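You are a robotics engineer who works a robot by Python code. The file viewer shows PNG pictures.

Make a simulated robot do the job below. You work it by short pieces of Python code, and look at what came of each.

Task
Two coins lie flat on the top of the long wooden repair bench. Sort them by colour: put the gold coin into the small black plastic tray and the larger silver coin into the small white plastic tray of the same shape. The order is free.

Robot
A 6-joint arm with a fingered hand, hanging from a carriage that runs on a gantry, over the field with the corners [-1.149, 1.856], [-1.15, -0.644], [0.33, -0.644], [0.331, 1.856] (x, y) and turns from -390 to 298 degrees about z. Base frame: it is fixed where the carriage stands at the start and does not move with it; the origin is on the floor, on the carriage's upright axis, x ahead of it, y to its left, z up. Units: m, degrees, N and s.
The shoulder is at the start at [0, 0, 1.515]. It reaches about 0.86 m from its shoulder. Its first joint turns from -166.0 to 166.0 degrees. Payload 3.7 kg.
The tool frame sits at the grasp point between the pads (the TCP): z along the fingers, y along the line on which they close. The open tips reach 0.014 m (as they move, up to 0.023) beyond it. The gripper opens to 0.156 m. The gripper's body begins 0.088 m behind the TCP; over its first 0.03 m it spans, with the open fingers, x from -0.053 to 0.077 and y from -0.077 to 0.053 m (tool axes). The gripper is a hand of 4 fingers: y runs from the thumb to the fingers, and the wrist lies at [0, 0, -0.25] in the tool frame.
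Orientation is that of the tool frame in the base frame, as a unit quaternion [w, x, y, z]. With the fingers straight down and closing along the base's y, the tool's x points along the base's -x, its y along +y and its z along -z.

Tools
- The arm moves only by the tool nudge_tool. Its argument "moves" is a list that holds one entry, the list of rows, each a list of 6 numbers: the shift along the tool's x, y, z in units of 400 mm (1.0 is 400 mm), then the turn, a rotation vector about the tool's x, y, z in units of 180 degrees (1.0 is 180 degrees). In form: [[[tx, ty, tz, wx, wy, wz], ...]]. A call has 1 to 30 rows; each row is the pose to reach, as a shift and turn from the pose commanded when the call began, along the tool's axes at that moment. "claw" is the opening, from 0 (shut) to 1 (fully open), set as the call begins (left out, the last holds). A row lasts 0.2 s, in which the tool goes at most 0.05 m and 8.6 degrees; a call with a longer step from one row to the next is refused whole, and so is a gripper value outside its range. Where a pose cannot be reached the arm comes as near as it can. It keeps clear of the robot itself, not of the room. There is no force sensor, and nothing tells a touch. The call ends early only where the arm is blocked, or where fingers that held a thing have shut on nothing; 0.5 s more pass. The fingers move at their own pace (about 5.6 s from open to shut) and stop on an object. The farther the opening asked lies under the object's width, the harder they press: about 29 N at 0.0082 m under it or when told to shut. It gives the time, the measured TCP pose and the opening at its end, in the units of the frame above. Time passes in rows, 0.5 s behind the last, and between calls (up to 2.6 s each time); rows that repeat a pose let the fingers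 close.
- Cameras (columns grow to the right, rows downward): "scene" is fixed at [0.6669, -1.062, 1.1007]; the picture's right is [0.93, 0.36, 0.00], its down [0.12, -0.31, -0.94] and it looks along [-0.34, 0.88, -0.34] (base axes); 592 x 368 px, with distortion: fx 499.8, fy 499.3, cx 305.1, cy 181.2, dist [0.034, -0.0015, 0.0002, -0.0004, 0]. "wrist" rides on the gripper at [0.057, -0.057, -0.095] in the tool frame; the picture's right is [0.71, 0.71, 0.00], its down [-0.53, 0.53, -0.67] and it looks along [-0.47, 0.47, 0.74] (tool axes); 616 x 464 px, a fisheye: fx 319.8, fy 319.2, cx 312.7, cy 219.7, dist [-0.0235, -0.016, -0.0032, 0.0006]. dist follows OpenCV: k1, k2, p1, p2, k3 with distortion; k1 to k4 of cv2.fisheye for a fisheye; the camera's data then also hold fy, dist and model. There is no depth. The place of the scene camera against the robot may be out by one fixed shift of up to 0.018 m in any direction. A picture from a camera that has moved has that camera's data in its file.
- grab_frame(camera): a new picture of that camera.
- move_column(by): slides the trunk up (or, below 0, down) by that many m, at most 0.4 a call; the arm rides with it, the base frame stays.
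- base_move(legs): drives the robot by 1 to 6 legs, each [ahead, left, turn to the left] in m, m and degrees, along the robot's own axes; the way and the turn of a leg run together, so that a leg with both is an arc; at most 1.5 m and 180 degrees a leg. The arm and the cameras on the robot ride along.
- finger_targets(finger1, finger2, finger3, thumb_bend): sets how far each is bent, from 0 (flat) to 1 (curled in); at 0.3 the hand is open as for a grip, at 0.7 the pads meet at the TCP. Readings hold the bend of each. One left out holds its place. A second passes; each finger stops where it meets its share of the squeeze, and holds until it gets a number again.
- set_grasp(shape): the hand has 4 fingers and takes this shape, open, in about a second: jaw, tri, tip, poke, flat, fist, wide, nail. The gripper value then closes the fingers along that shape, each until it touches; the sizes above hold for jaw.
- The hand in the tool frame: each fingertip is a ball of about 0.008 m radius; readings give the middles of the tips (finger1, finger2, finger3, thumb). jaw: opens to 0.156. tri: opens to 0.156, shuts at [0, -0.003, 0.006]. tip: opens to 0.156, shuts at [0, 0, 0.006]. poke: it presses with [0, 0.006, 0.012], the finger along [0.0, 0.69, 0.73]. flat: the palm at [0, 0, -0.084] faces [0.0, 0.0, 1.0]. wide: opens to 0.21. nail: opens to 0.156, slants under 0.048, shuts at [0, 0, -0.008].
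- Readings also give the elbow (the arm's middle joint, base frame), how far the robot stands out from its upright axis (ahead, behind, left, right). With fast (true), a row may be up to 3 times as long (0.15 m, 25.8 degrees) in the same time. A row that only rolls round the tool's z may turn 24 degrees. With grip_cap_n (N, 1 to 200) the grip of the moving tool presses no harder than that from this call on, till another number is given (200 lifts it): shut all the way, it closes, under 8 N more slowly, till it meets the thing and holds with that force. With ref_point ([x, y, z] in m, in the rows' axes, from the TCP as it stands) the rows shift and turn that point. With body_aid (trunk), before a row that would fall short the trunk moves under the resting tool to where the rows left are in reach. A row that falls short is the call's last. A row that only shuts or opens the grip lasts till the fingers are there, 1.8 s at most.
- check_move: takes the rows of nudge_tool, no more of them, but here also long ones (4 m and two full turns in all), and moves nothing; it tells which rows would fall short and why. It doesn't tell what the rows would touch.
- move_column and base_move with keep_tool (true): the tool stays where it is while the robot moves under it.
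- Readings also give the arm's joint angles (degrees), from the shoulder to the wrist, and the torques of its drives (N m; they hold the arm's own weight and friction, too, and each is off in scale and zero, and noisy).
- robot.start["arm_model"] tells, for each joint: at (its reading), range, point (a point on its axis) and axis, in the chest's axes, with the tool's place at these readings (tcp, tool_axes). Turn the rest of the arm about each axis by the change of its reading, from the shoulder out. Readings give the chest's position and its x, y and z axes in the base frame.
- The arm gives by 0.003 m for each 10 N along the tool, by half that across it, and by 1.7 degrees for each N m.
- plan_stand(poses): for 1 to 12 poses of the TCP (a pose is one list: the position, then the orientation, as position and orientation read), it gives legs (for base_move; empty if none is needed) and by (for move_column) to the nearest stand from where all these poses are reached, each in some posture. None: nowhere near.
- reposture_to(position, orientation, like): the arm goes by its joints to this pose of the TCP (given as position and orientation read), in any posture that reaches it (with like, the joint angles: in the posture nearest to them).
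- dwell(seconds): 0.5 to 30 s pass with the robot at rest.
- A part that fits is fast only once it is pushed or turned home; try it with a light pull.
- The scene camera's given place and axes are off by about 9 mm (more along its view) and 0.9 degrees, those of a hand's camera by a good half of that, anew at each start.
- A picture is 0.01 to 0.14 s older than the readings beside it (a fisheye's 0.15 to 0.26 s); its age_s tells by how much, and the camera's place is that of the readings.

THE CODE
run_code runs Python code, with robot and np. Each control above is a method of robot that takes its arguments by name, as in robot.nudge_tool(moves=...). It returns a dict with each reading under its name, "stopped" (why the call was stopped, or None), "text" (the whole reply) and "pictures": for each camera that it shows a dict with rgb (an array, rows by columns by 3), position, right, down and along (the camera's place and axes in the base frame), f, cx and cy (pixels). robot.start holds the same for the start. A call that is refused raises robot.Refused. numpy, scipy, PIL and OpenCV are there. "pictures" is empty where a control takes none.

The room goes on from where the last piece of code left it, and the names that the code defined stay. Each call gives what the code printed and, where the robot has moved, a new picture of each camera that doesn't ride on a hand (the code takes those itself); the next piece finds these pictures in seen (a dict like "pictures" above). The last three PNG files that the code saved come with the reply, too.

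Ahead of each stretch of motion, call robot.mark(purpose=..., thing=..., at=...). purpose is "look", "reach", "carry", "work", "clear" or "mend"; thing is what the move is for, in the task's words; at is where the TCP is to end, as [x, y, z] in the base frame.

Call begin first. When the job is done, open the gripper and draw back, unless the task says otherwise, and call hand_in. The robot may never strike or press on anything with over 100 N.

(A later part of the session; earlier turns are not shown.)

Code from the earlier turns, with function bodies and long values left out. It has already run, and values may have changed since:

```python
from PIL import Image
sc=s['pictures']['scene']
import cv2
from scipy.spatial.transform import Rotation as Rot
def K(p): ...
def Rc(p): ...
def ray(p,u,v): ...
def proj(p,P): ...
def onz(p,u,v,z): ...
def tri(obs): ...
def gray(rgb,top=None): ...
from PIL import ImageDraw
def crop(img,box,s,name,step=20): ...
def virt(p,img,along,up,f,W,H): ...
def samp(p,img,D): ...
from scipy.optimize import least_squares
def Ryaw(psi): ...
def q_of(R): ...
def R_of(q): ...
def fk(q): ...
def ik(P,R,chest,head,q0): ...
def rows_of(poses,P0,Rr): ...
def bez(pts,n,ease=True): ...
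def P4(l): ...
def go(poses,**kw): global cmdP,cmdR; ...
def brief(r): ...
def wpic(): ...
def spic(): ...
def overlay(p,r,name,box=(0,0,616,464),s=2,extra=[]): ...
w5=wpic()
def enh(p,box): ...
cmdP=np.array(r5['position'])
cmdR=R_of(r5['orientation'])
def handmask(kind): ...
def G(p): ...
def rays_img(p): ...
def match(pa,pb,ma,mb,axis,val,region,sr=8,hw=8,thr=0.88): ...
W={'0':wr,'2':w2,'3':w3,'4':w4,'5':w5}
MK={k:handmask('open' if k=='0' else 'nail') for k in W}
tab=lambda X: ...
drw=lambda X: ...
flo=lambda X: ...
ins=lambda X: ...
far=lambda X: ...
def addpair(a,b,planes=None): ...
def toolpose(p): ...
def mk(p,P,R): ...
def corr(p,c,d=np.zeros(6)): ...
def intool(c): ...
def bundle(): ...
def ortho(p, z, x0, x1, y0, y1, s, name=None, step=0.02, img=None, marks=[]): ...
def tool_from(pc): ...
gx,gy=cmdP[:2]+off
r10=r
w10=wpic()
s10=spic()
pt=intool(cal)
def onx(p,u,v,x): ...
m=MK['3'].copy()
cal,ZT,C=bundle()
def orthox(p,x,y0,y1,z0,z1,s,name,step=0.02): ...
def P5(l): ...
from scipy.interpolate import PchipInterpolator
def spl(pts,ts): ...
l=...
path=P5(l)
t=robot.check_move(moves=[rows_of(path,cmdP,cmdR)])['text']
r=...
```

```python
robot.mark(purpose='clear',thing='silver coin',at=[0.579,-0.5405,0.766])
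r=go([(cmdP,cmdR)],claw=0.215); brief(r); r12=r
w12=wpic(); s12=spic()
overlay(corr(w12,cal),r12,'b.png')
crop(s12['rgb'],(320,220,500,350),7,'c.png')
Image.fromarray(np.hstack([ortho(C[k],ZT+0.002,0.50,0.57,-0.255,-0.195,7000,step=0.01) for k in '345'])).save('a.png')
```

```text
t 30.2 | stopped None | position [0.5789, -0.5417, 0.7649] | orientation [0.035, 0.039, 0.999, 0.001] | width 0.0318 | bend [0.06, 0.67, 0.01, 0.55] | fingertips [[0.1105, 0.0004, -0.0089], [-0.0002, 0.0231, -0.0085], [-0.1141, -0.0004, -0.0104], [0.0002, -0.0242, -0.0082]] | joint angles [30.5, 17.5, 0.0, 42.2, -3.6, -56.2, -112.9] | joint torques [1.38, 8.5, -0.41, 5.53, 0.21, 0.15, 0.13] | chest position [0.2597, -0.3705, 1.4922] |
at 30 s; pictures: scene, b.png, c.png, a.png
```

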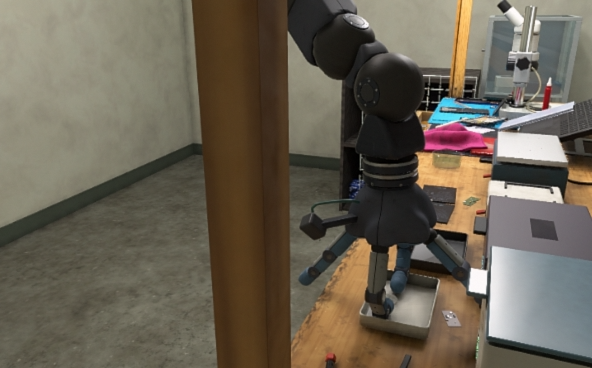

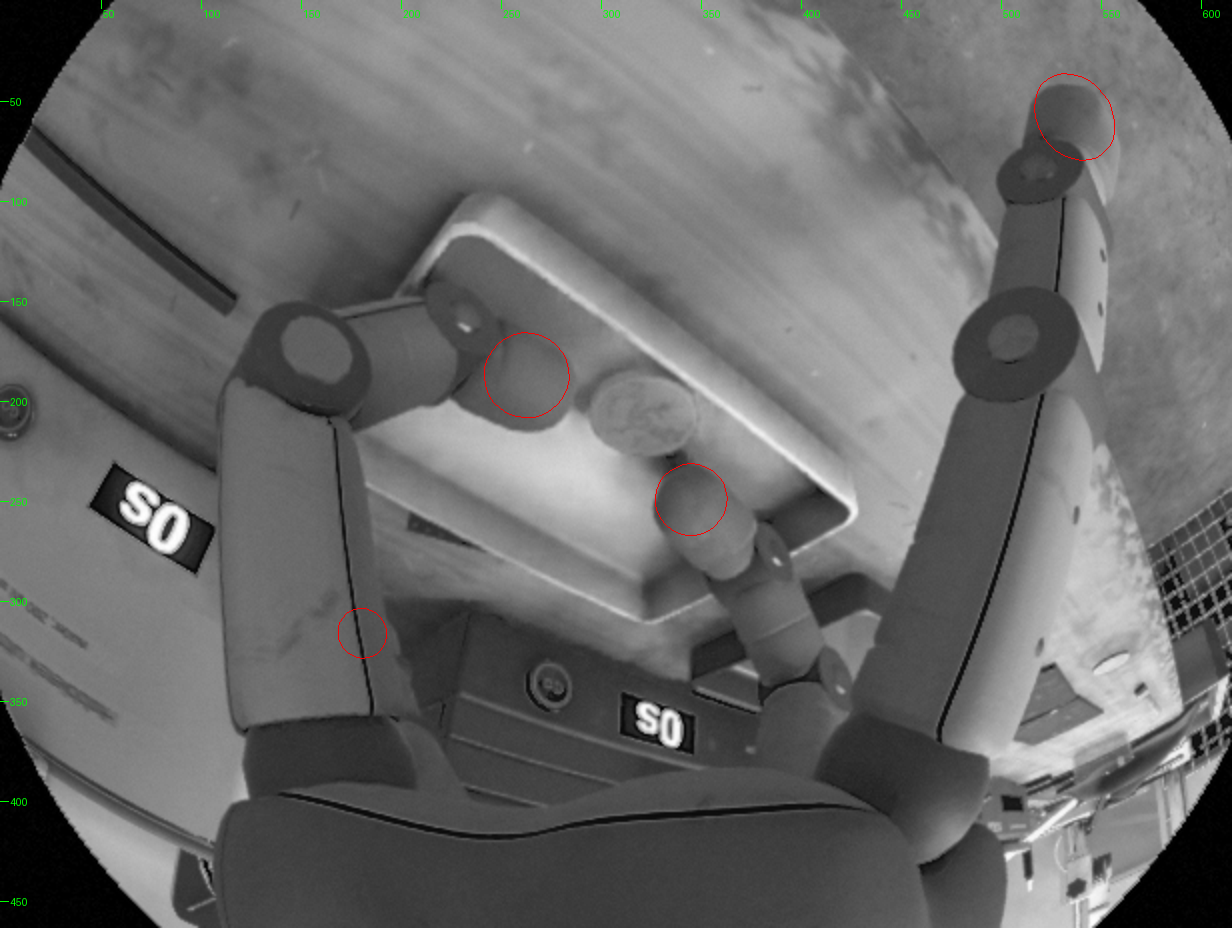

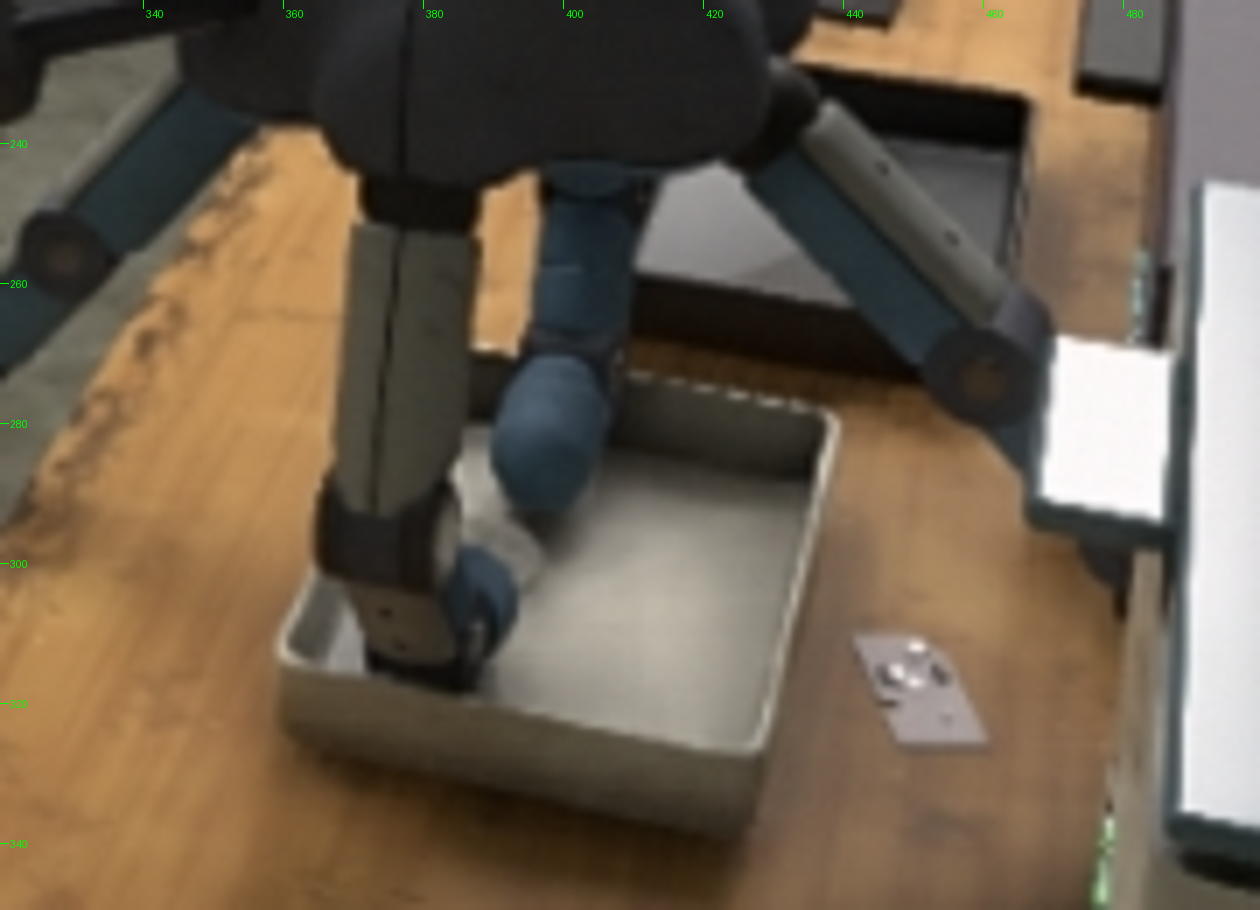

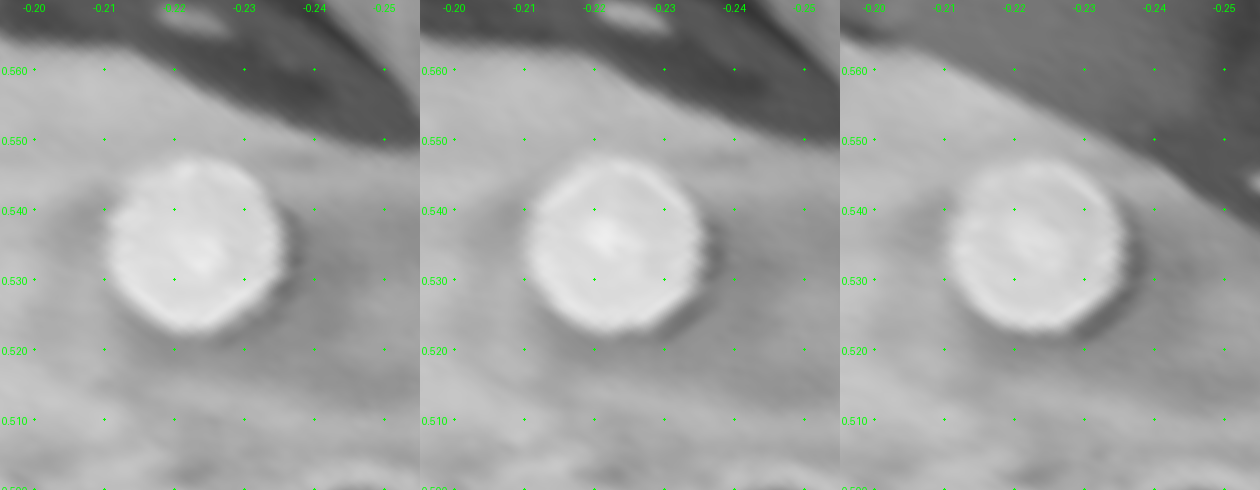

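```python
robot.mark(purpose='reach',thing='gold coin',at=[0.535,-0.223,0.758])
l=spl([[0.579,-0.5405,0.766,-4.5,4],[0.578,-0.5405,0.784,-4.5,4],[0.562,-0.538,0.800,-5,3],[0.535,-0.505,0.805,-8,1.5],[0.533,-0.37,0.805,-15,0],[0.535,-0.25,0.799,-20,0],[0.535,-0.223,0.783,-20,0]],[0,2,4,6,10,14,17])
path=P5(l)
for P,R in path: print(P,P+R@[-0.123,0,-0.011])
t=robot.check_move(moves=[rows_of(path,cmdP,cmdR)])['text'];print(t)
if t.startswith('every row'):
    r=go(path); brief(r); r13=r
    w13=wpic(); s13=spic(); c13=corr(w13,cal)
    overlay(c13,r13,'b.png')
    crop(s13['rgb'],(330,160,500,350),6,'c.png')
    ortho(c13,ZT+0.002,0.48,0.70,-0.34,-0.14,5000,'a.png',step=0.01)
```

```text
[ 0.5787 -0.5405  0.7753] [ 0.7003 -0.5502  0.7948]
[ 0.578  -0.5405  0.784 ] [ 0.6996 -0.5502  0.8035]
[ 0.5723 -0.5398  0.7932] [ 0.6939 -0.5498  0.8119]
[ 0.562 -0.538  0.8  ] [ 0.6838 -0.5487  0.8174]
[ 0.5463 -0.5263  0.8035] [ 0.668  -0.5396  0.8192]
[ 0.535 -0.505  0.805] [ 0.6565 -0.5221  0.8192]
[ 0.5341 -0.4779  0.805 ] [ 0.6551 -0.4986  0.8181]
[ 0.5335 -0.4427  0.805 ] [ 0.6539 -0.4674  0.817 ]
[ 0.5331 -0.405   0.805 ] [ 0.6527 -0.4334  0.8163]
[ 0.533 -0.37   0.805] [ 0.6518 -0.4018  0.816 ]
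[ 0.5333 -0.3359  0.8045] [ 0.6512 -0.3711  0.8155]
[ 0.534  -0.3009  0.8032] [ 0.6508 -0.3393  0.8142]
[ 0.5347 -0.2704  0.8013] [ 0.6506 -0.3114  0.8123]
[ 0.535 -0.25   0.799] [ 0.6506 -0.2921  0.81  ]
[ 0.535  -0.237   0.7953] [ 0.6506 -0.2791  0.8063]
[ 0.535  -0.227   0.7897] [ 0.6506 -0.2691  0.8007]
[ 0.535 -0.223  0.783] [ 0.6506 -0.2651  0.794 ]
every row is in reach
fingertips at the last pose, as now bent (base frame): [[0.43, -0.186, 0.792], [0.543, -0.202, 0.791], [0.642, -0.263, 0.794], [0.527, -0.247, 0.791]]
t 34.1 | stopped None | position [0.5338, -0.2232, 0.782] | orientation [0.0, 0.174, 0.985, -0.001] | width 0.0339 | bend [0.03, 0.67, 0.0, 0.55] | fingertips [[0.114, 0.0003, -0.0107], [0.0004, 0.0252, -0.008], [-0.1147, 0.0004, -0.0109], [-0.0001, -0.0246, -0.0072]] | joint angles [-28.1, 7.0, 0.0, 61.9, 0.0, -69.1, -42.0] | joint torques [2.26, 6.71, -0.61, 6.54, 0.1, 0.04, 0.14] | chest position [0.2596, -0.3705, 1.4922] |
at 34 s; pictures: scene, b.png, c.png, a.png
```

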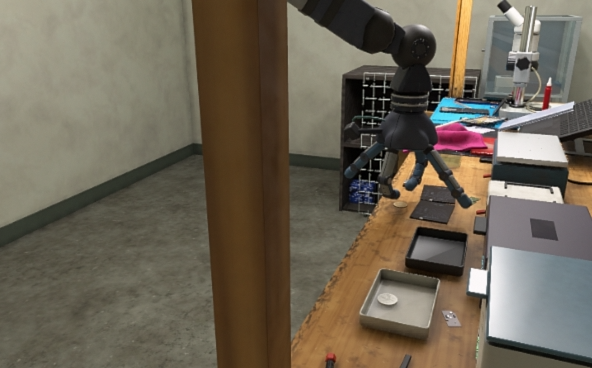

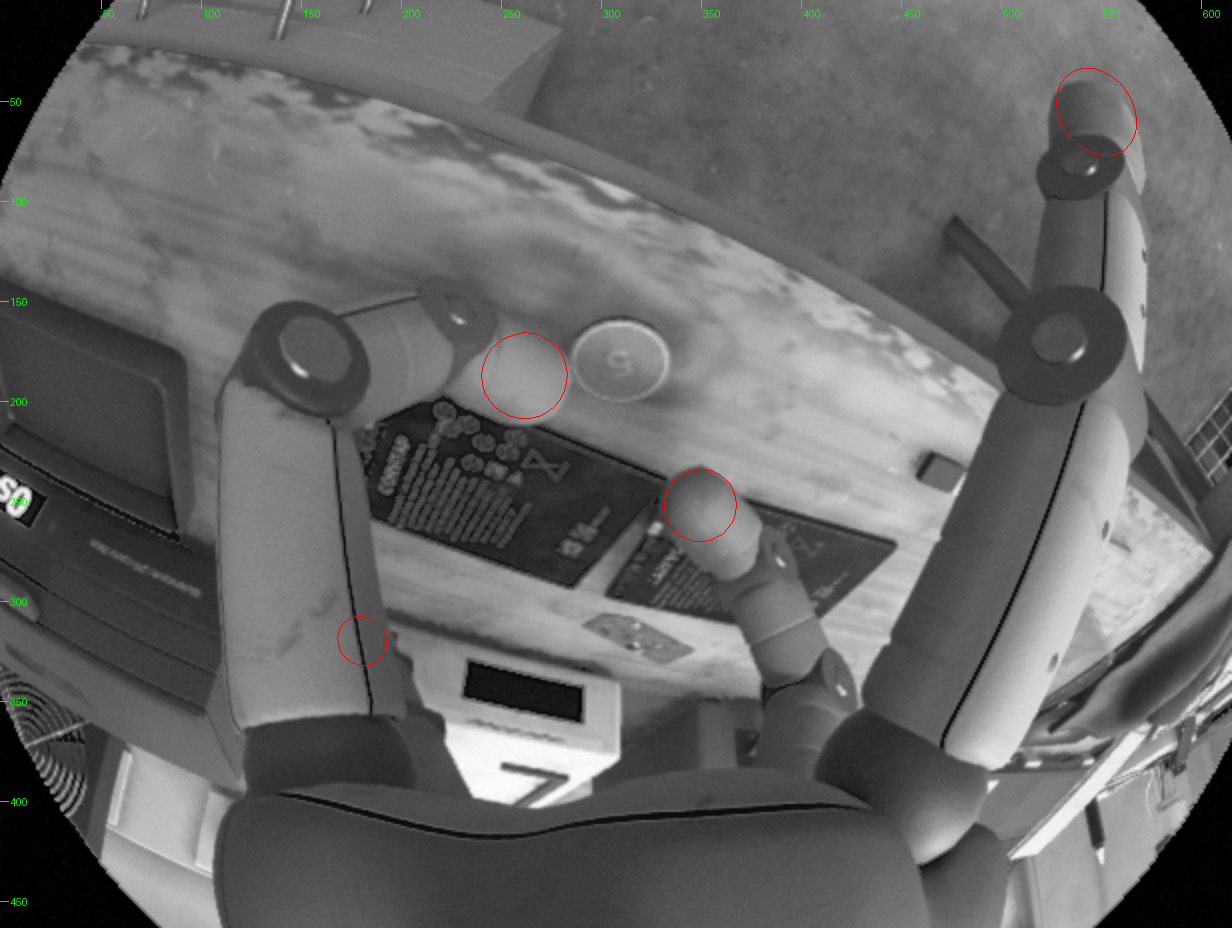

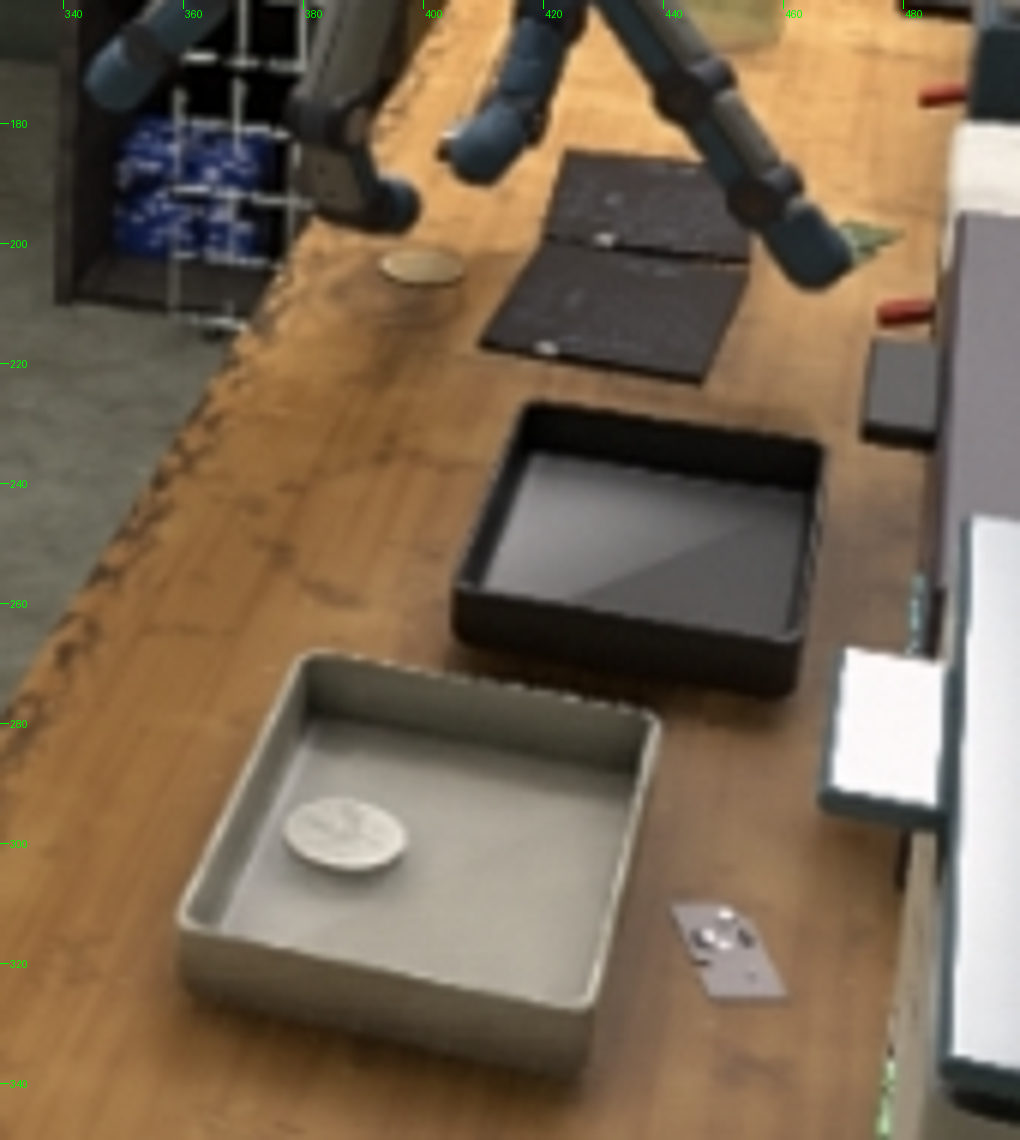

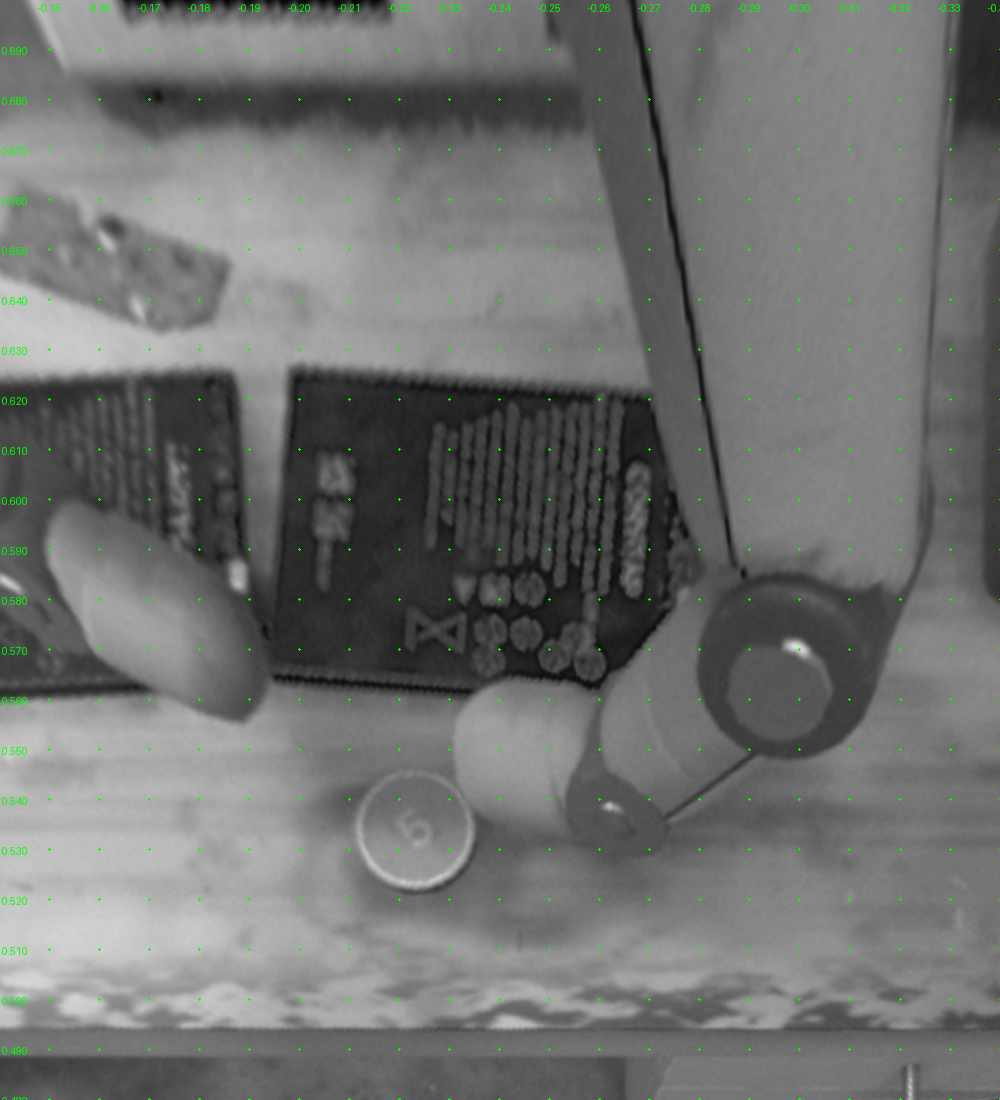

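```python
P,R=tool_from(c13); off=np.array([0.534,-0.2232])-P[:2]; print(P,off)
gx,gy=cmdP[:2]+off+0.0005*R[:2,0]
path=P4(bez([[*cmdP,-20],[gx,gy,0.772,-20],[gx,gy,0.756,-20]],6))
r=go(path); brief(r); r14=r
w14=wpic(); s14=spic()
overlay(corr(w14,cal),r14,'a.png',(200,120,420,300),5)
crop(s14['rgb'],(330,150,500,260),7,'c.png')
```

```text
[ 0.534  -0.223   0.7816] [ 0.     -0.0002]
t 35.7 | stopped None | position [0.5348, -0.223, 0.7588] | orientation [0.0, 0.174, 0.985, -0.001] | width 0.0362 | bend [0.03, 0.68, 0.0, 0.55] | fingertips [[0.114, 0.0003, -0.0107], [-0.0001, 0.0242, -0.0092], [-0.1147, 0.0004, -0.0109], [0.0003, -0.0256, -0.0088]] | joint angles [-28.2, 10.2, 0.0, 51.6, 0.1, -61.9, -42.0] | joint torques [1.65, 5.25, -0.17, 3.72, 0.18, 0.53, 0.13] | chest position [0.2597, -0.3704, 1.4923] |
at 36 s; pictures: scene, a.png, c.png
```

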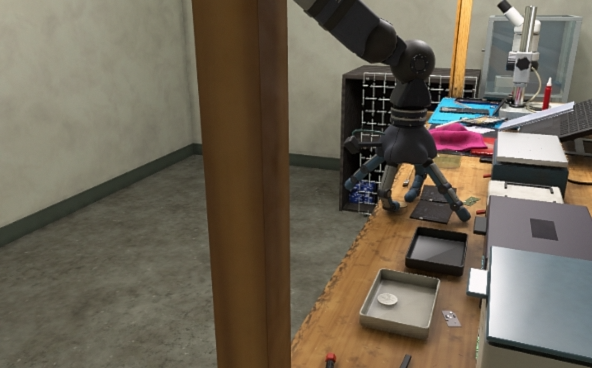

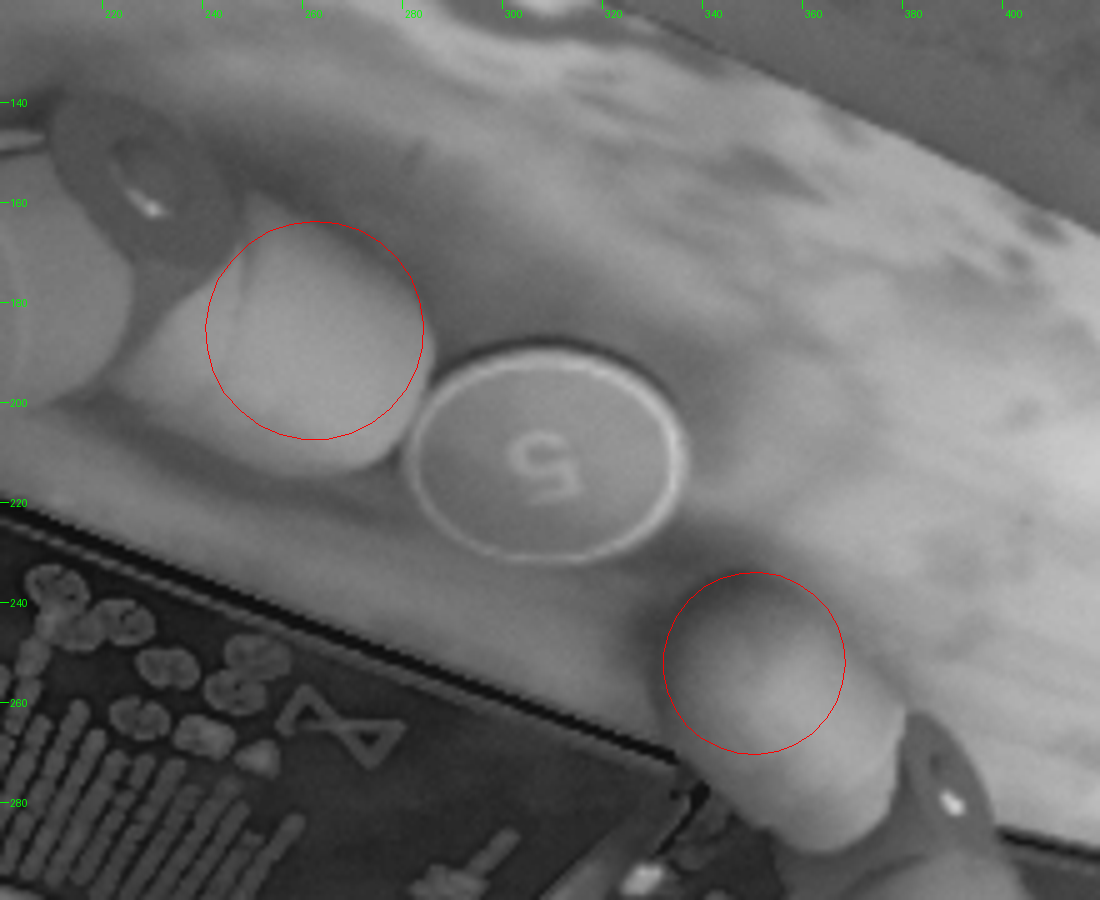

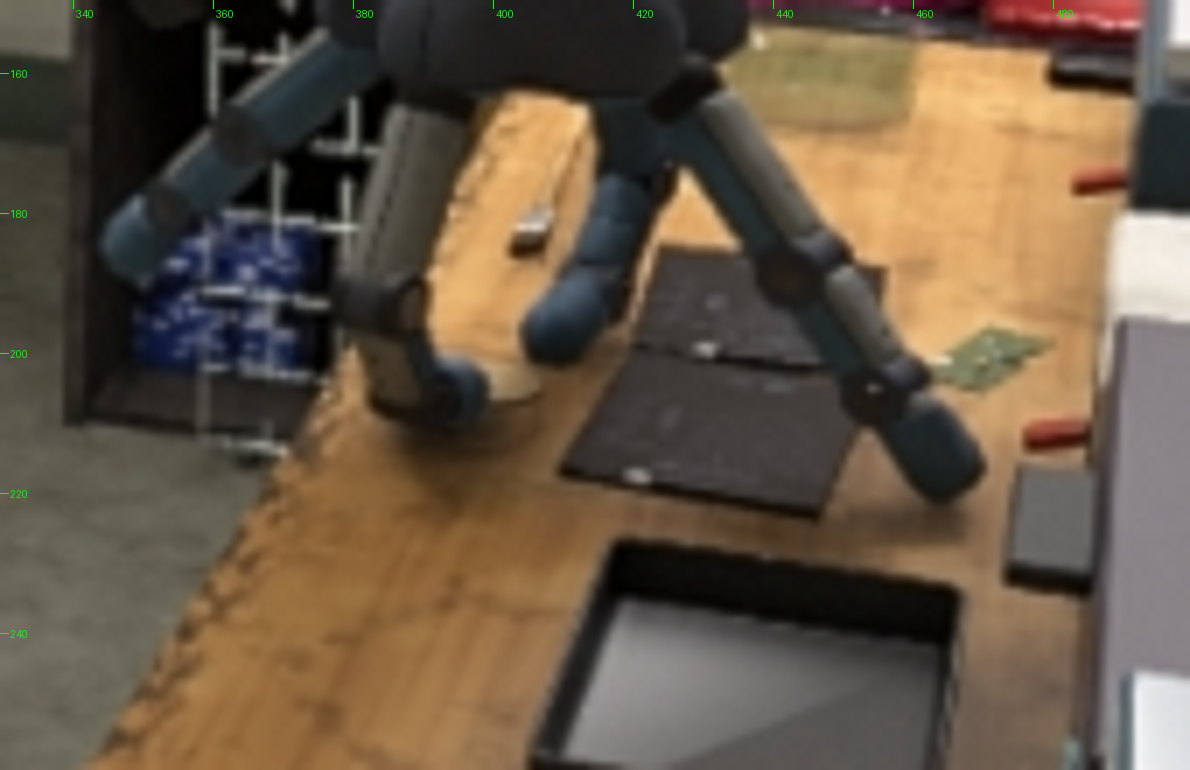

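```python
r=go([(cmdP,cmdR)],claw=0,grip_cap_n=5); brief(r)
```

```text
t 36.4 | stopped None | position [0.5359, -0.2228, 0.7573] | orientation [0.004, 0.175, 0.985, -0.002] | width 0.0296 | bend [0.16, 0.71, 0.08, 0.56] | fingertips [[0.102, 0.0004, -0.0008], [0.0001, 0.0191, -0.0101], [-0.1107, 0.0, -0.0075], [0.0006, -0.0204, -0.0103]] | joint angles [-28.5, 10.1, 0.0, 51.6, 1.0, -61.3, -42.2] | joint torques [0.75, 4.8, -0.42, 4.22, -0.12, 0.06, 0.1] | chest position [0.2599, -0.3706, 1.4922] |
at 36 s; pictures: scene
```

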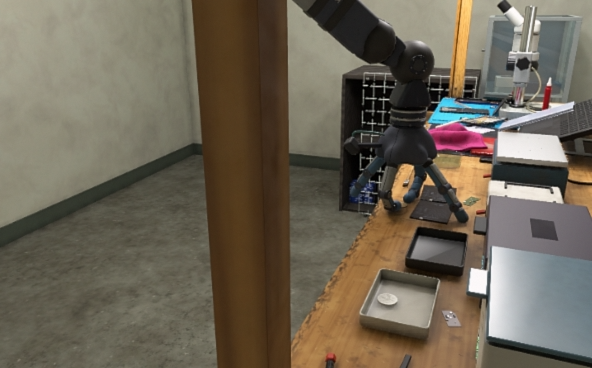

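```python
w15=wpic(); crop(gray(w15['rgb']),(200,120,420,300),5,'a.png')
```

```text
at 36 s; pictures: a.png
```

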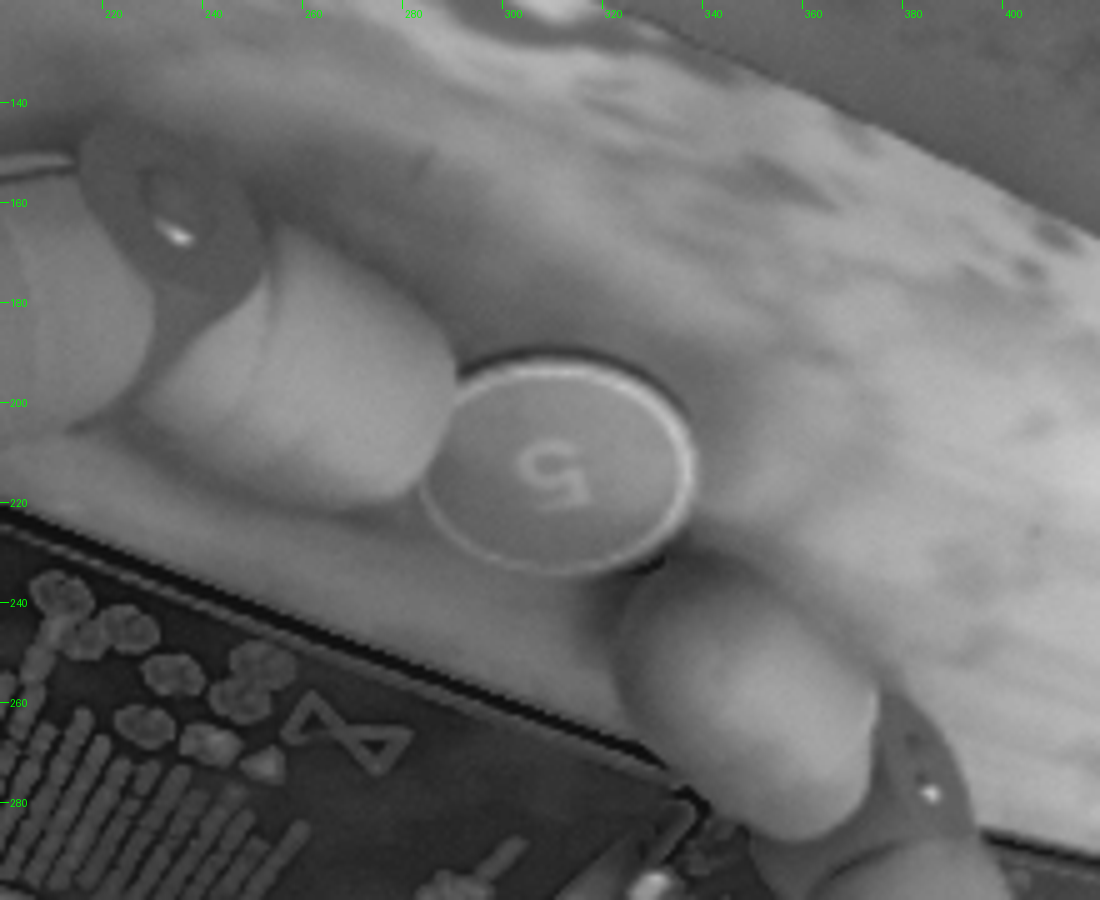

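```python
w15=wpic(); crop(gray(w15['rgb']),(200,120,420,300),5,'b.png')
robot.mark(purpose='carry',thing='gold coin',at=[0.611,-0.385,0.776])
path=P4([[gx,gy,0.756+0.008*i,-20] for i in [0,0,0,1,2,3,4,5]])
r=go(path); brief(r); r16=r
w16=wpic(); s16=spic()
overlay(corr(w16,cal),r16,'a.png')
crop(s16['rgb'],(330,150,500,260),7,'c.png')
```

```text
t 38.5 | stopped None | position [0.5339, -0.2235, 0.7958] | orientation [-0.001, 0.173, 0.985, -0.001] | width 0.0203 | bend [0.23, 0.71, 0.23, 0.58] | fingertips [[0.0938, 0.0002, 0.0029], [-0.0006, 0.0169, -0.0096], [-0.0945, 0.0002, 0.0033], [0.0009, -0.0183, -0.0081]] | joint angles [-28.1, 5.6, 0.0, 67.0, -0.1, -72.7, -41.9] | joint torques [1.45, 7.2, -0.16, 6.68, 0.18, 0.02, 0.17] | chest position [0.2596, -0.3705, 1.4922] |
at 38 s; pictures: scene, b.png, a.png, c.png
```

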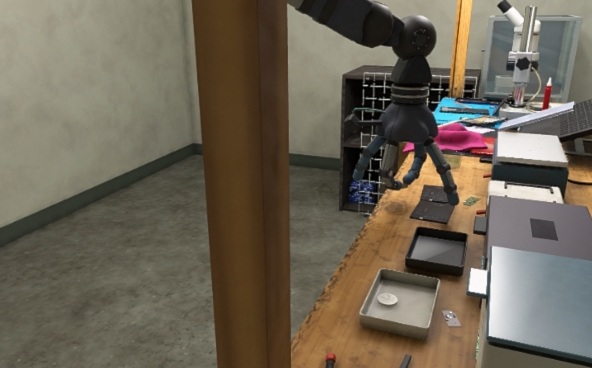

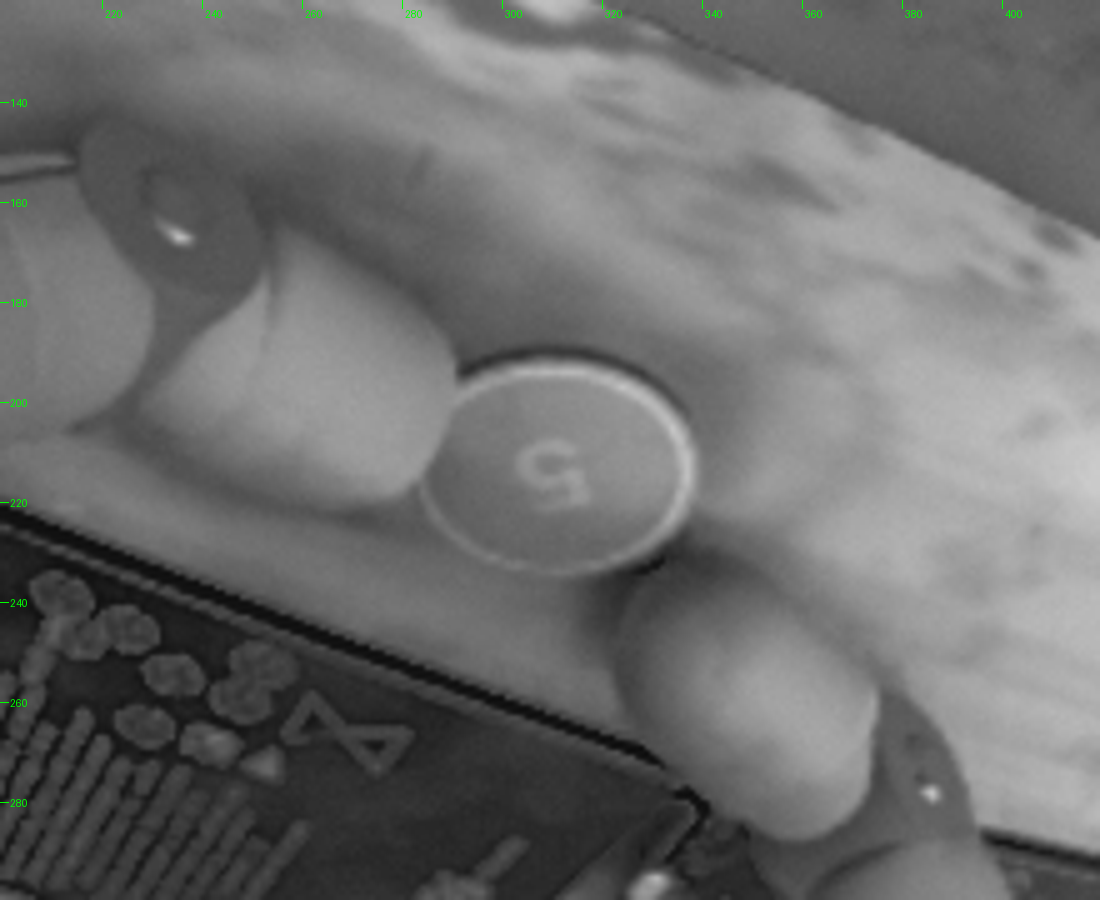

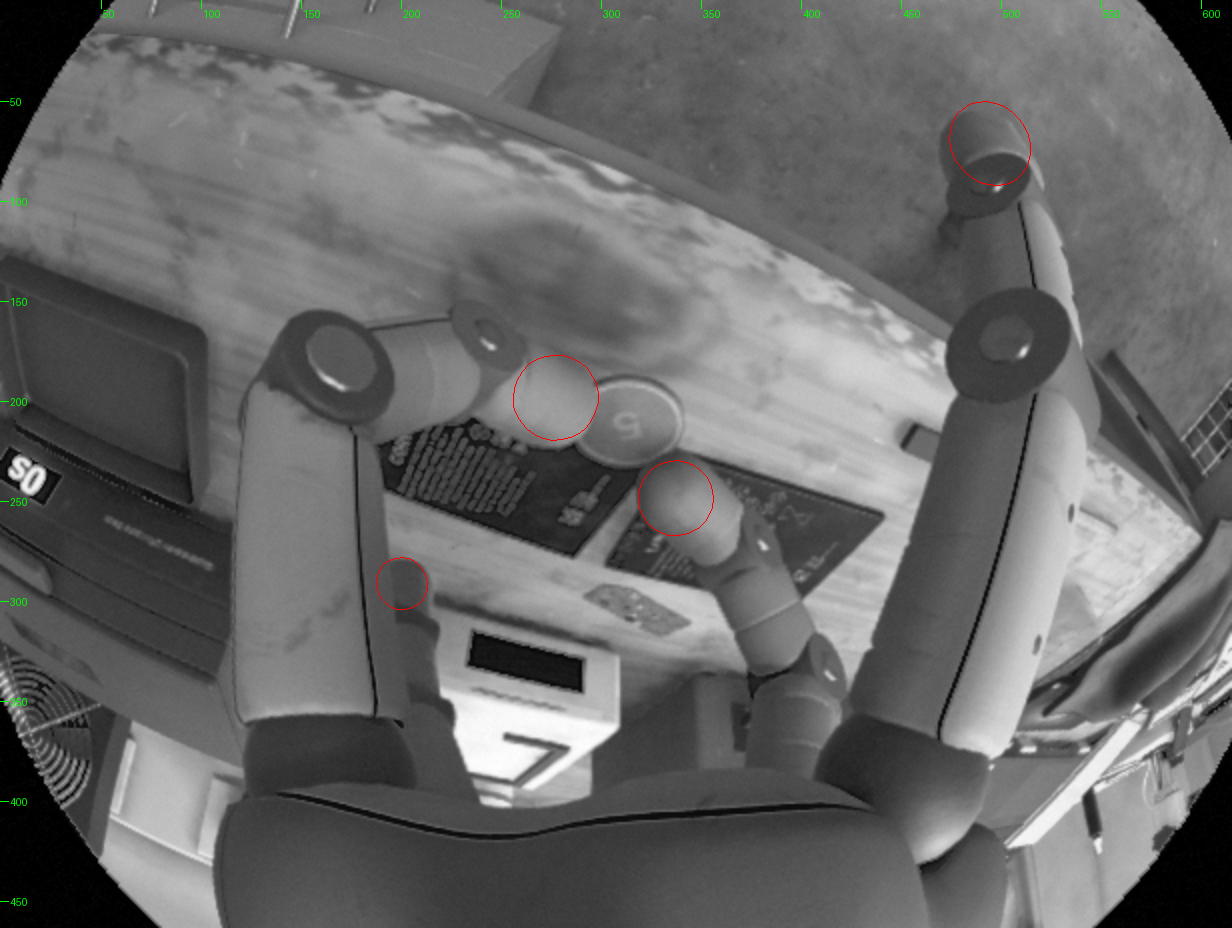

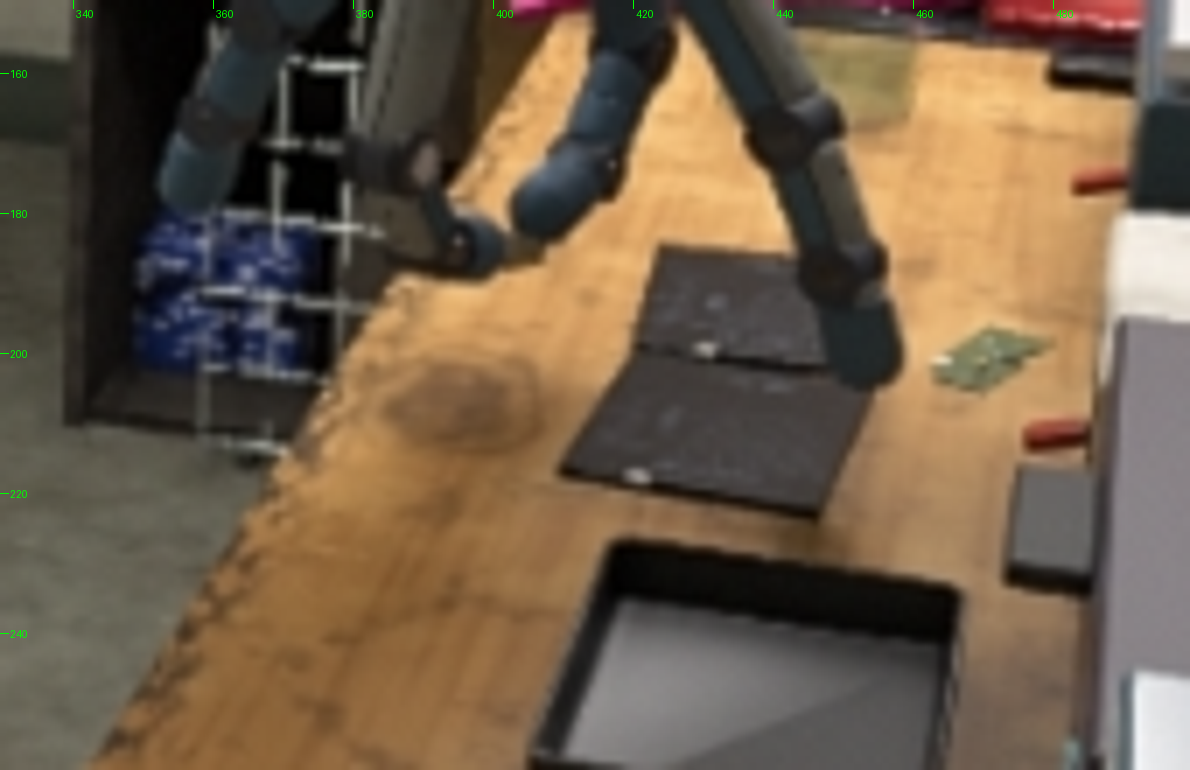

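```python
c16=corr(w16,cal)
# calibrate scene camera on known points
pts=[((0.5096,-0.4551,0.7595),(351,260.7)),((0.534,-0.2232,0.760),(399.8,204)),((0.553,-0.594,0.7765),(358.5,314.8)),((0.627,-0.594,0.7765),(429,329.5)),((0.627,-0.487,0.7765),(440,278)),((0.553,-0.487,0.7765),(379,268)),((0.577,-0.448,0.7765),(404.5,257)),((0.651,-0.448,0.7765),(463.3,266.7)),((0.651,-0.341,0.7765),(467.7,232.7)),((0.577,-0.341,0.7765),(417,225.7)),((0.626,-0.198,0.76),(454.3,205)),((0.622,-0.4695,0.794),(438.5,256))]
def scc(x): return mk(sc,sc['position']+x[:3],Rot.from_rotvec(x[3:]).as_matrix()@Rc(sc))
s=least_squares(lambda x:np.r_[np.ravel([proj(scc(x),X)-uv for X,uv in pts]),x[:3]/0.015,x[3:]/0.015],np.zeros(6));SC=scc(s.x);print(s.x,np.abs(s.fun).max())
print('tab',[onz(SC,*q,0.822) for q in [(473,230),(474.8,216),(485,231)]],'box top',onz(SC,489.5,195,0.824))
print('tab from wrist',onx(c16,26,288,0.669),onx(c13,19,304,0.669))
ortho(c16,0.7765,0.5,0.72,-0.5,-0.26,4000,'a.png',step=0.01)
def hand_pts(tip,dip,pip,side):
    L=[]
    def seg(a,b,r0,r1):
        for s in np.linspace(0,1,8): L.append([*(np.array(a)*(1-s)+np.array(b)*s),r0*(1-s)+r1*s])
    for g in(1,-1):
        seg([0,g*tip,-.008],[0,g*dip,-.018],.009,.0095);seg([0,g*dip,-.018],[0,g*pip,-.044],.0095,.0105);seg([0,g*pip,-.044],[0,g*.042,-.093],.0105,.0105)
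        seg([g*side[0],0,side[1]],[g*.045,0,-.093],.009,.013)
    return np.array(L)
HP=np.vstack([hand_pts(.0176,.037,.055,(.094,.003)),hand_pts(.0225,.042,.059,(.115,-.011)),hand_pts(.02,.04,.057,(.105,-.003))])
def walls(x0,x1,y0,y1,t=.002): return [(x0,x0+t,y0,y1),(x1-t,x1,y0,y1),(x0,x1,y0,y0+t),(x0,x1,y1-t,y1)]
TR=[(*w,0.75,0.777) for w in walls(.577,.651,-.448,-.341)+walls(.553,.627,-.594,-.487)]+[(.558,.626,-.282,-.11,.75,.761),(.495,1,-1,1,.7,.758)]
IN=[(.686,.9,-.522,-.307,.75,.825),(.668,.69,-.445,-.385,.812,.825),(.682,.69,-.5,-.48,.768,.788),(.682,.8,-.27,-.15,.75,.8),(.668,.69,-.26,-.24,.77,.785),(.686,.9,-.75,-.576,.75,.868)]
def clear(P,R,B,H=None):
    H=HP if H is None else H
    X=P+H[:,:3]@R.T;B=np.array(B);lo=B[:,0::2];hi=B[:,1::2]
    return (np.linalg.norm(np.maximum(np.maximum(lo[None]-X[:,None],X[:,None]-hi[None]),0),axis=2)-H[:,3:4]).min()
best=[]
for x in np.arange(.604,.62,.002):
  for y in np.arange(-.405,-.37,.005):
    for psi in range(-72,-52,2):
      for z in np.arange(.770,.784,.001):
        P=np.array([x,y,z]);R=Ryaw(psi)
        if clear(P,R,TR)>0.002:
            ci=clear(P,R,IN)
            if ci>0.009: best.append((round(z,3),-round(ci,4),round(x,3),round(y,3),psi))
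            break
print(np.array(sorted(best)[:15]))
```

```text
[-0.0117  0.0195 -0.0117  0.0031 -0.0009 -0.019 ] 1.945270606840893
tab [array([ 0.6577, -0.4339,  0.822 ]), array([ 0.658 , -0.3871,  0.822 ]), array([ 0.6718, -0.4318,  0.822 ])] box top [ 0.6749 -0.3034  0.824 ]
tab from wrist [ 0.669  -0.3894  0.8194] [ 0.669  -0.3885  0.821 ]
[[  0.775   -0.0105   0.612   -0.385  -64.    ]
 [  0.775   -0.0105   0.612   -0.38   -64.    ]
 [  0.775   -0.0096   0.612   -0.39   -64.    ]
 [  0.775   -0.0096   0.612   -0.385  -66.    ]
 [  0.775   -0.0096   0.612   -0.38   -66.    ]
 [  0.776   -0.0125   0.61    -0.385  -64.    ]
 [  0.776   -0.0125   0.61    -0.38   -64.    ]
 [  0.776   -0.0116   0.61    -0.385  -66.    ]
 [  0.776   -0.0116   0.61    -0.38   -66.    ]
 [  0.776   -0.0116   0.61    -0.375  -66.    ]
 [  0.776   -0.0104   0.61    -0.39   -64.    ]
 [  0.776   -0.0096   0.612   -0.375  -66.    ]
 [  0.776   -0.009    0.61    -0.39   -62.    ]
 [  0.776   -0.009    0.61    -0.385  -62.    ]
 [  0.776   -0.009    0.61    -0.38   -62.    ]]
at 38 s; pictures: a.png
```

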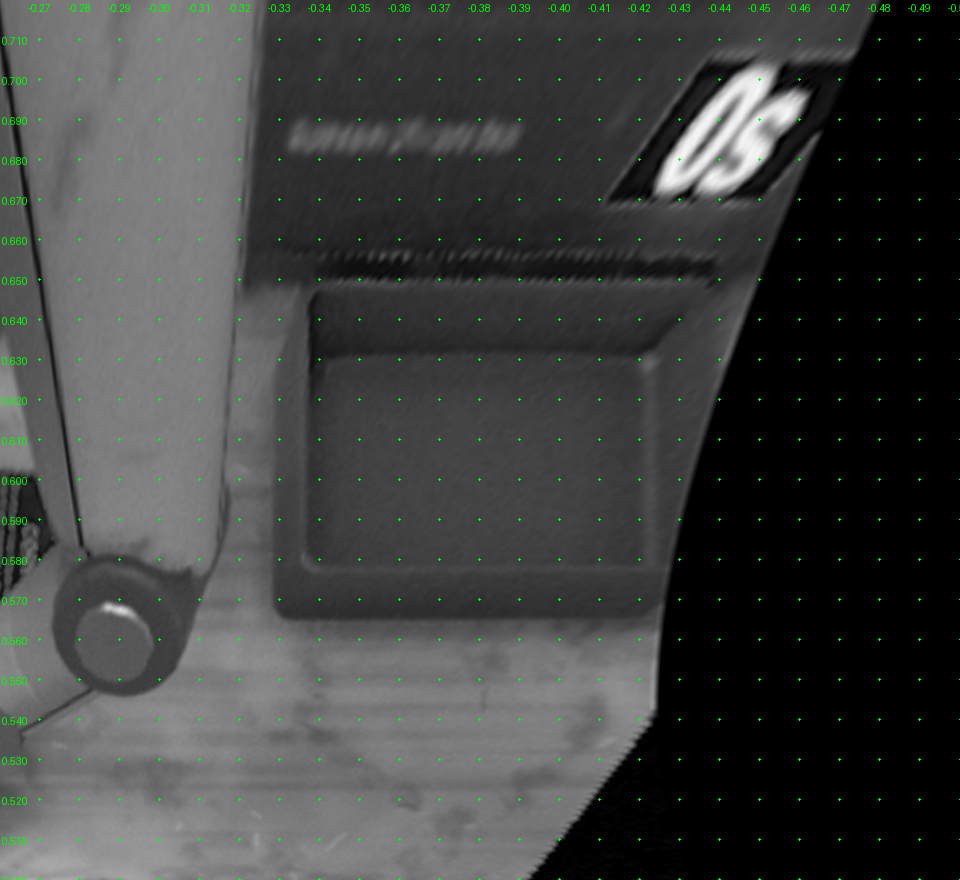

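```python
c12=corr(w12,cal)
ims=[crop(enh(p,b),b,5,'t.png',10) for p,b in [(w16,(0,210,130,340)),(w13,(0,225,130,355)),(w10,(195,300,325,430)),(w5,(175,270,305,400))]]
Image.fromarray(np.vstack([np.hstack(ims[:2]),np.hstack(ims[2:])])).save('b.png')
crop(enh(w12,(200,290,380,390)),(200,290,380,390),7,'t.png',10)
```

```text
at 38 s; pictures: b.png, t.png
```

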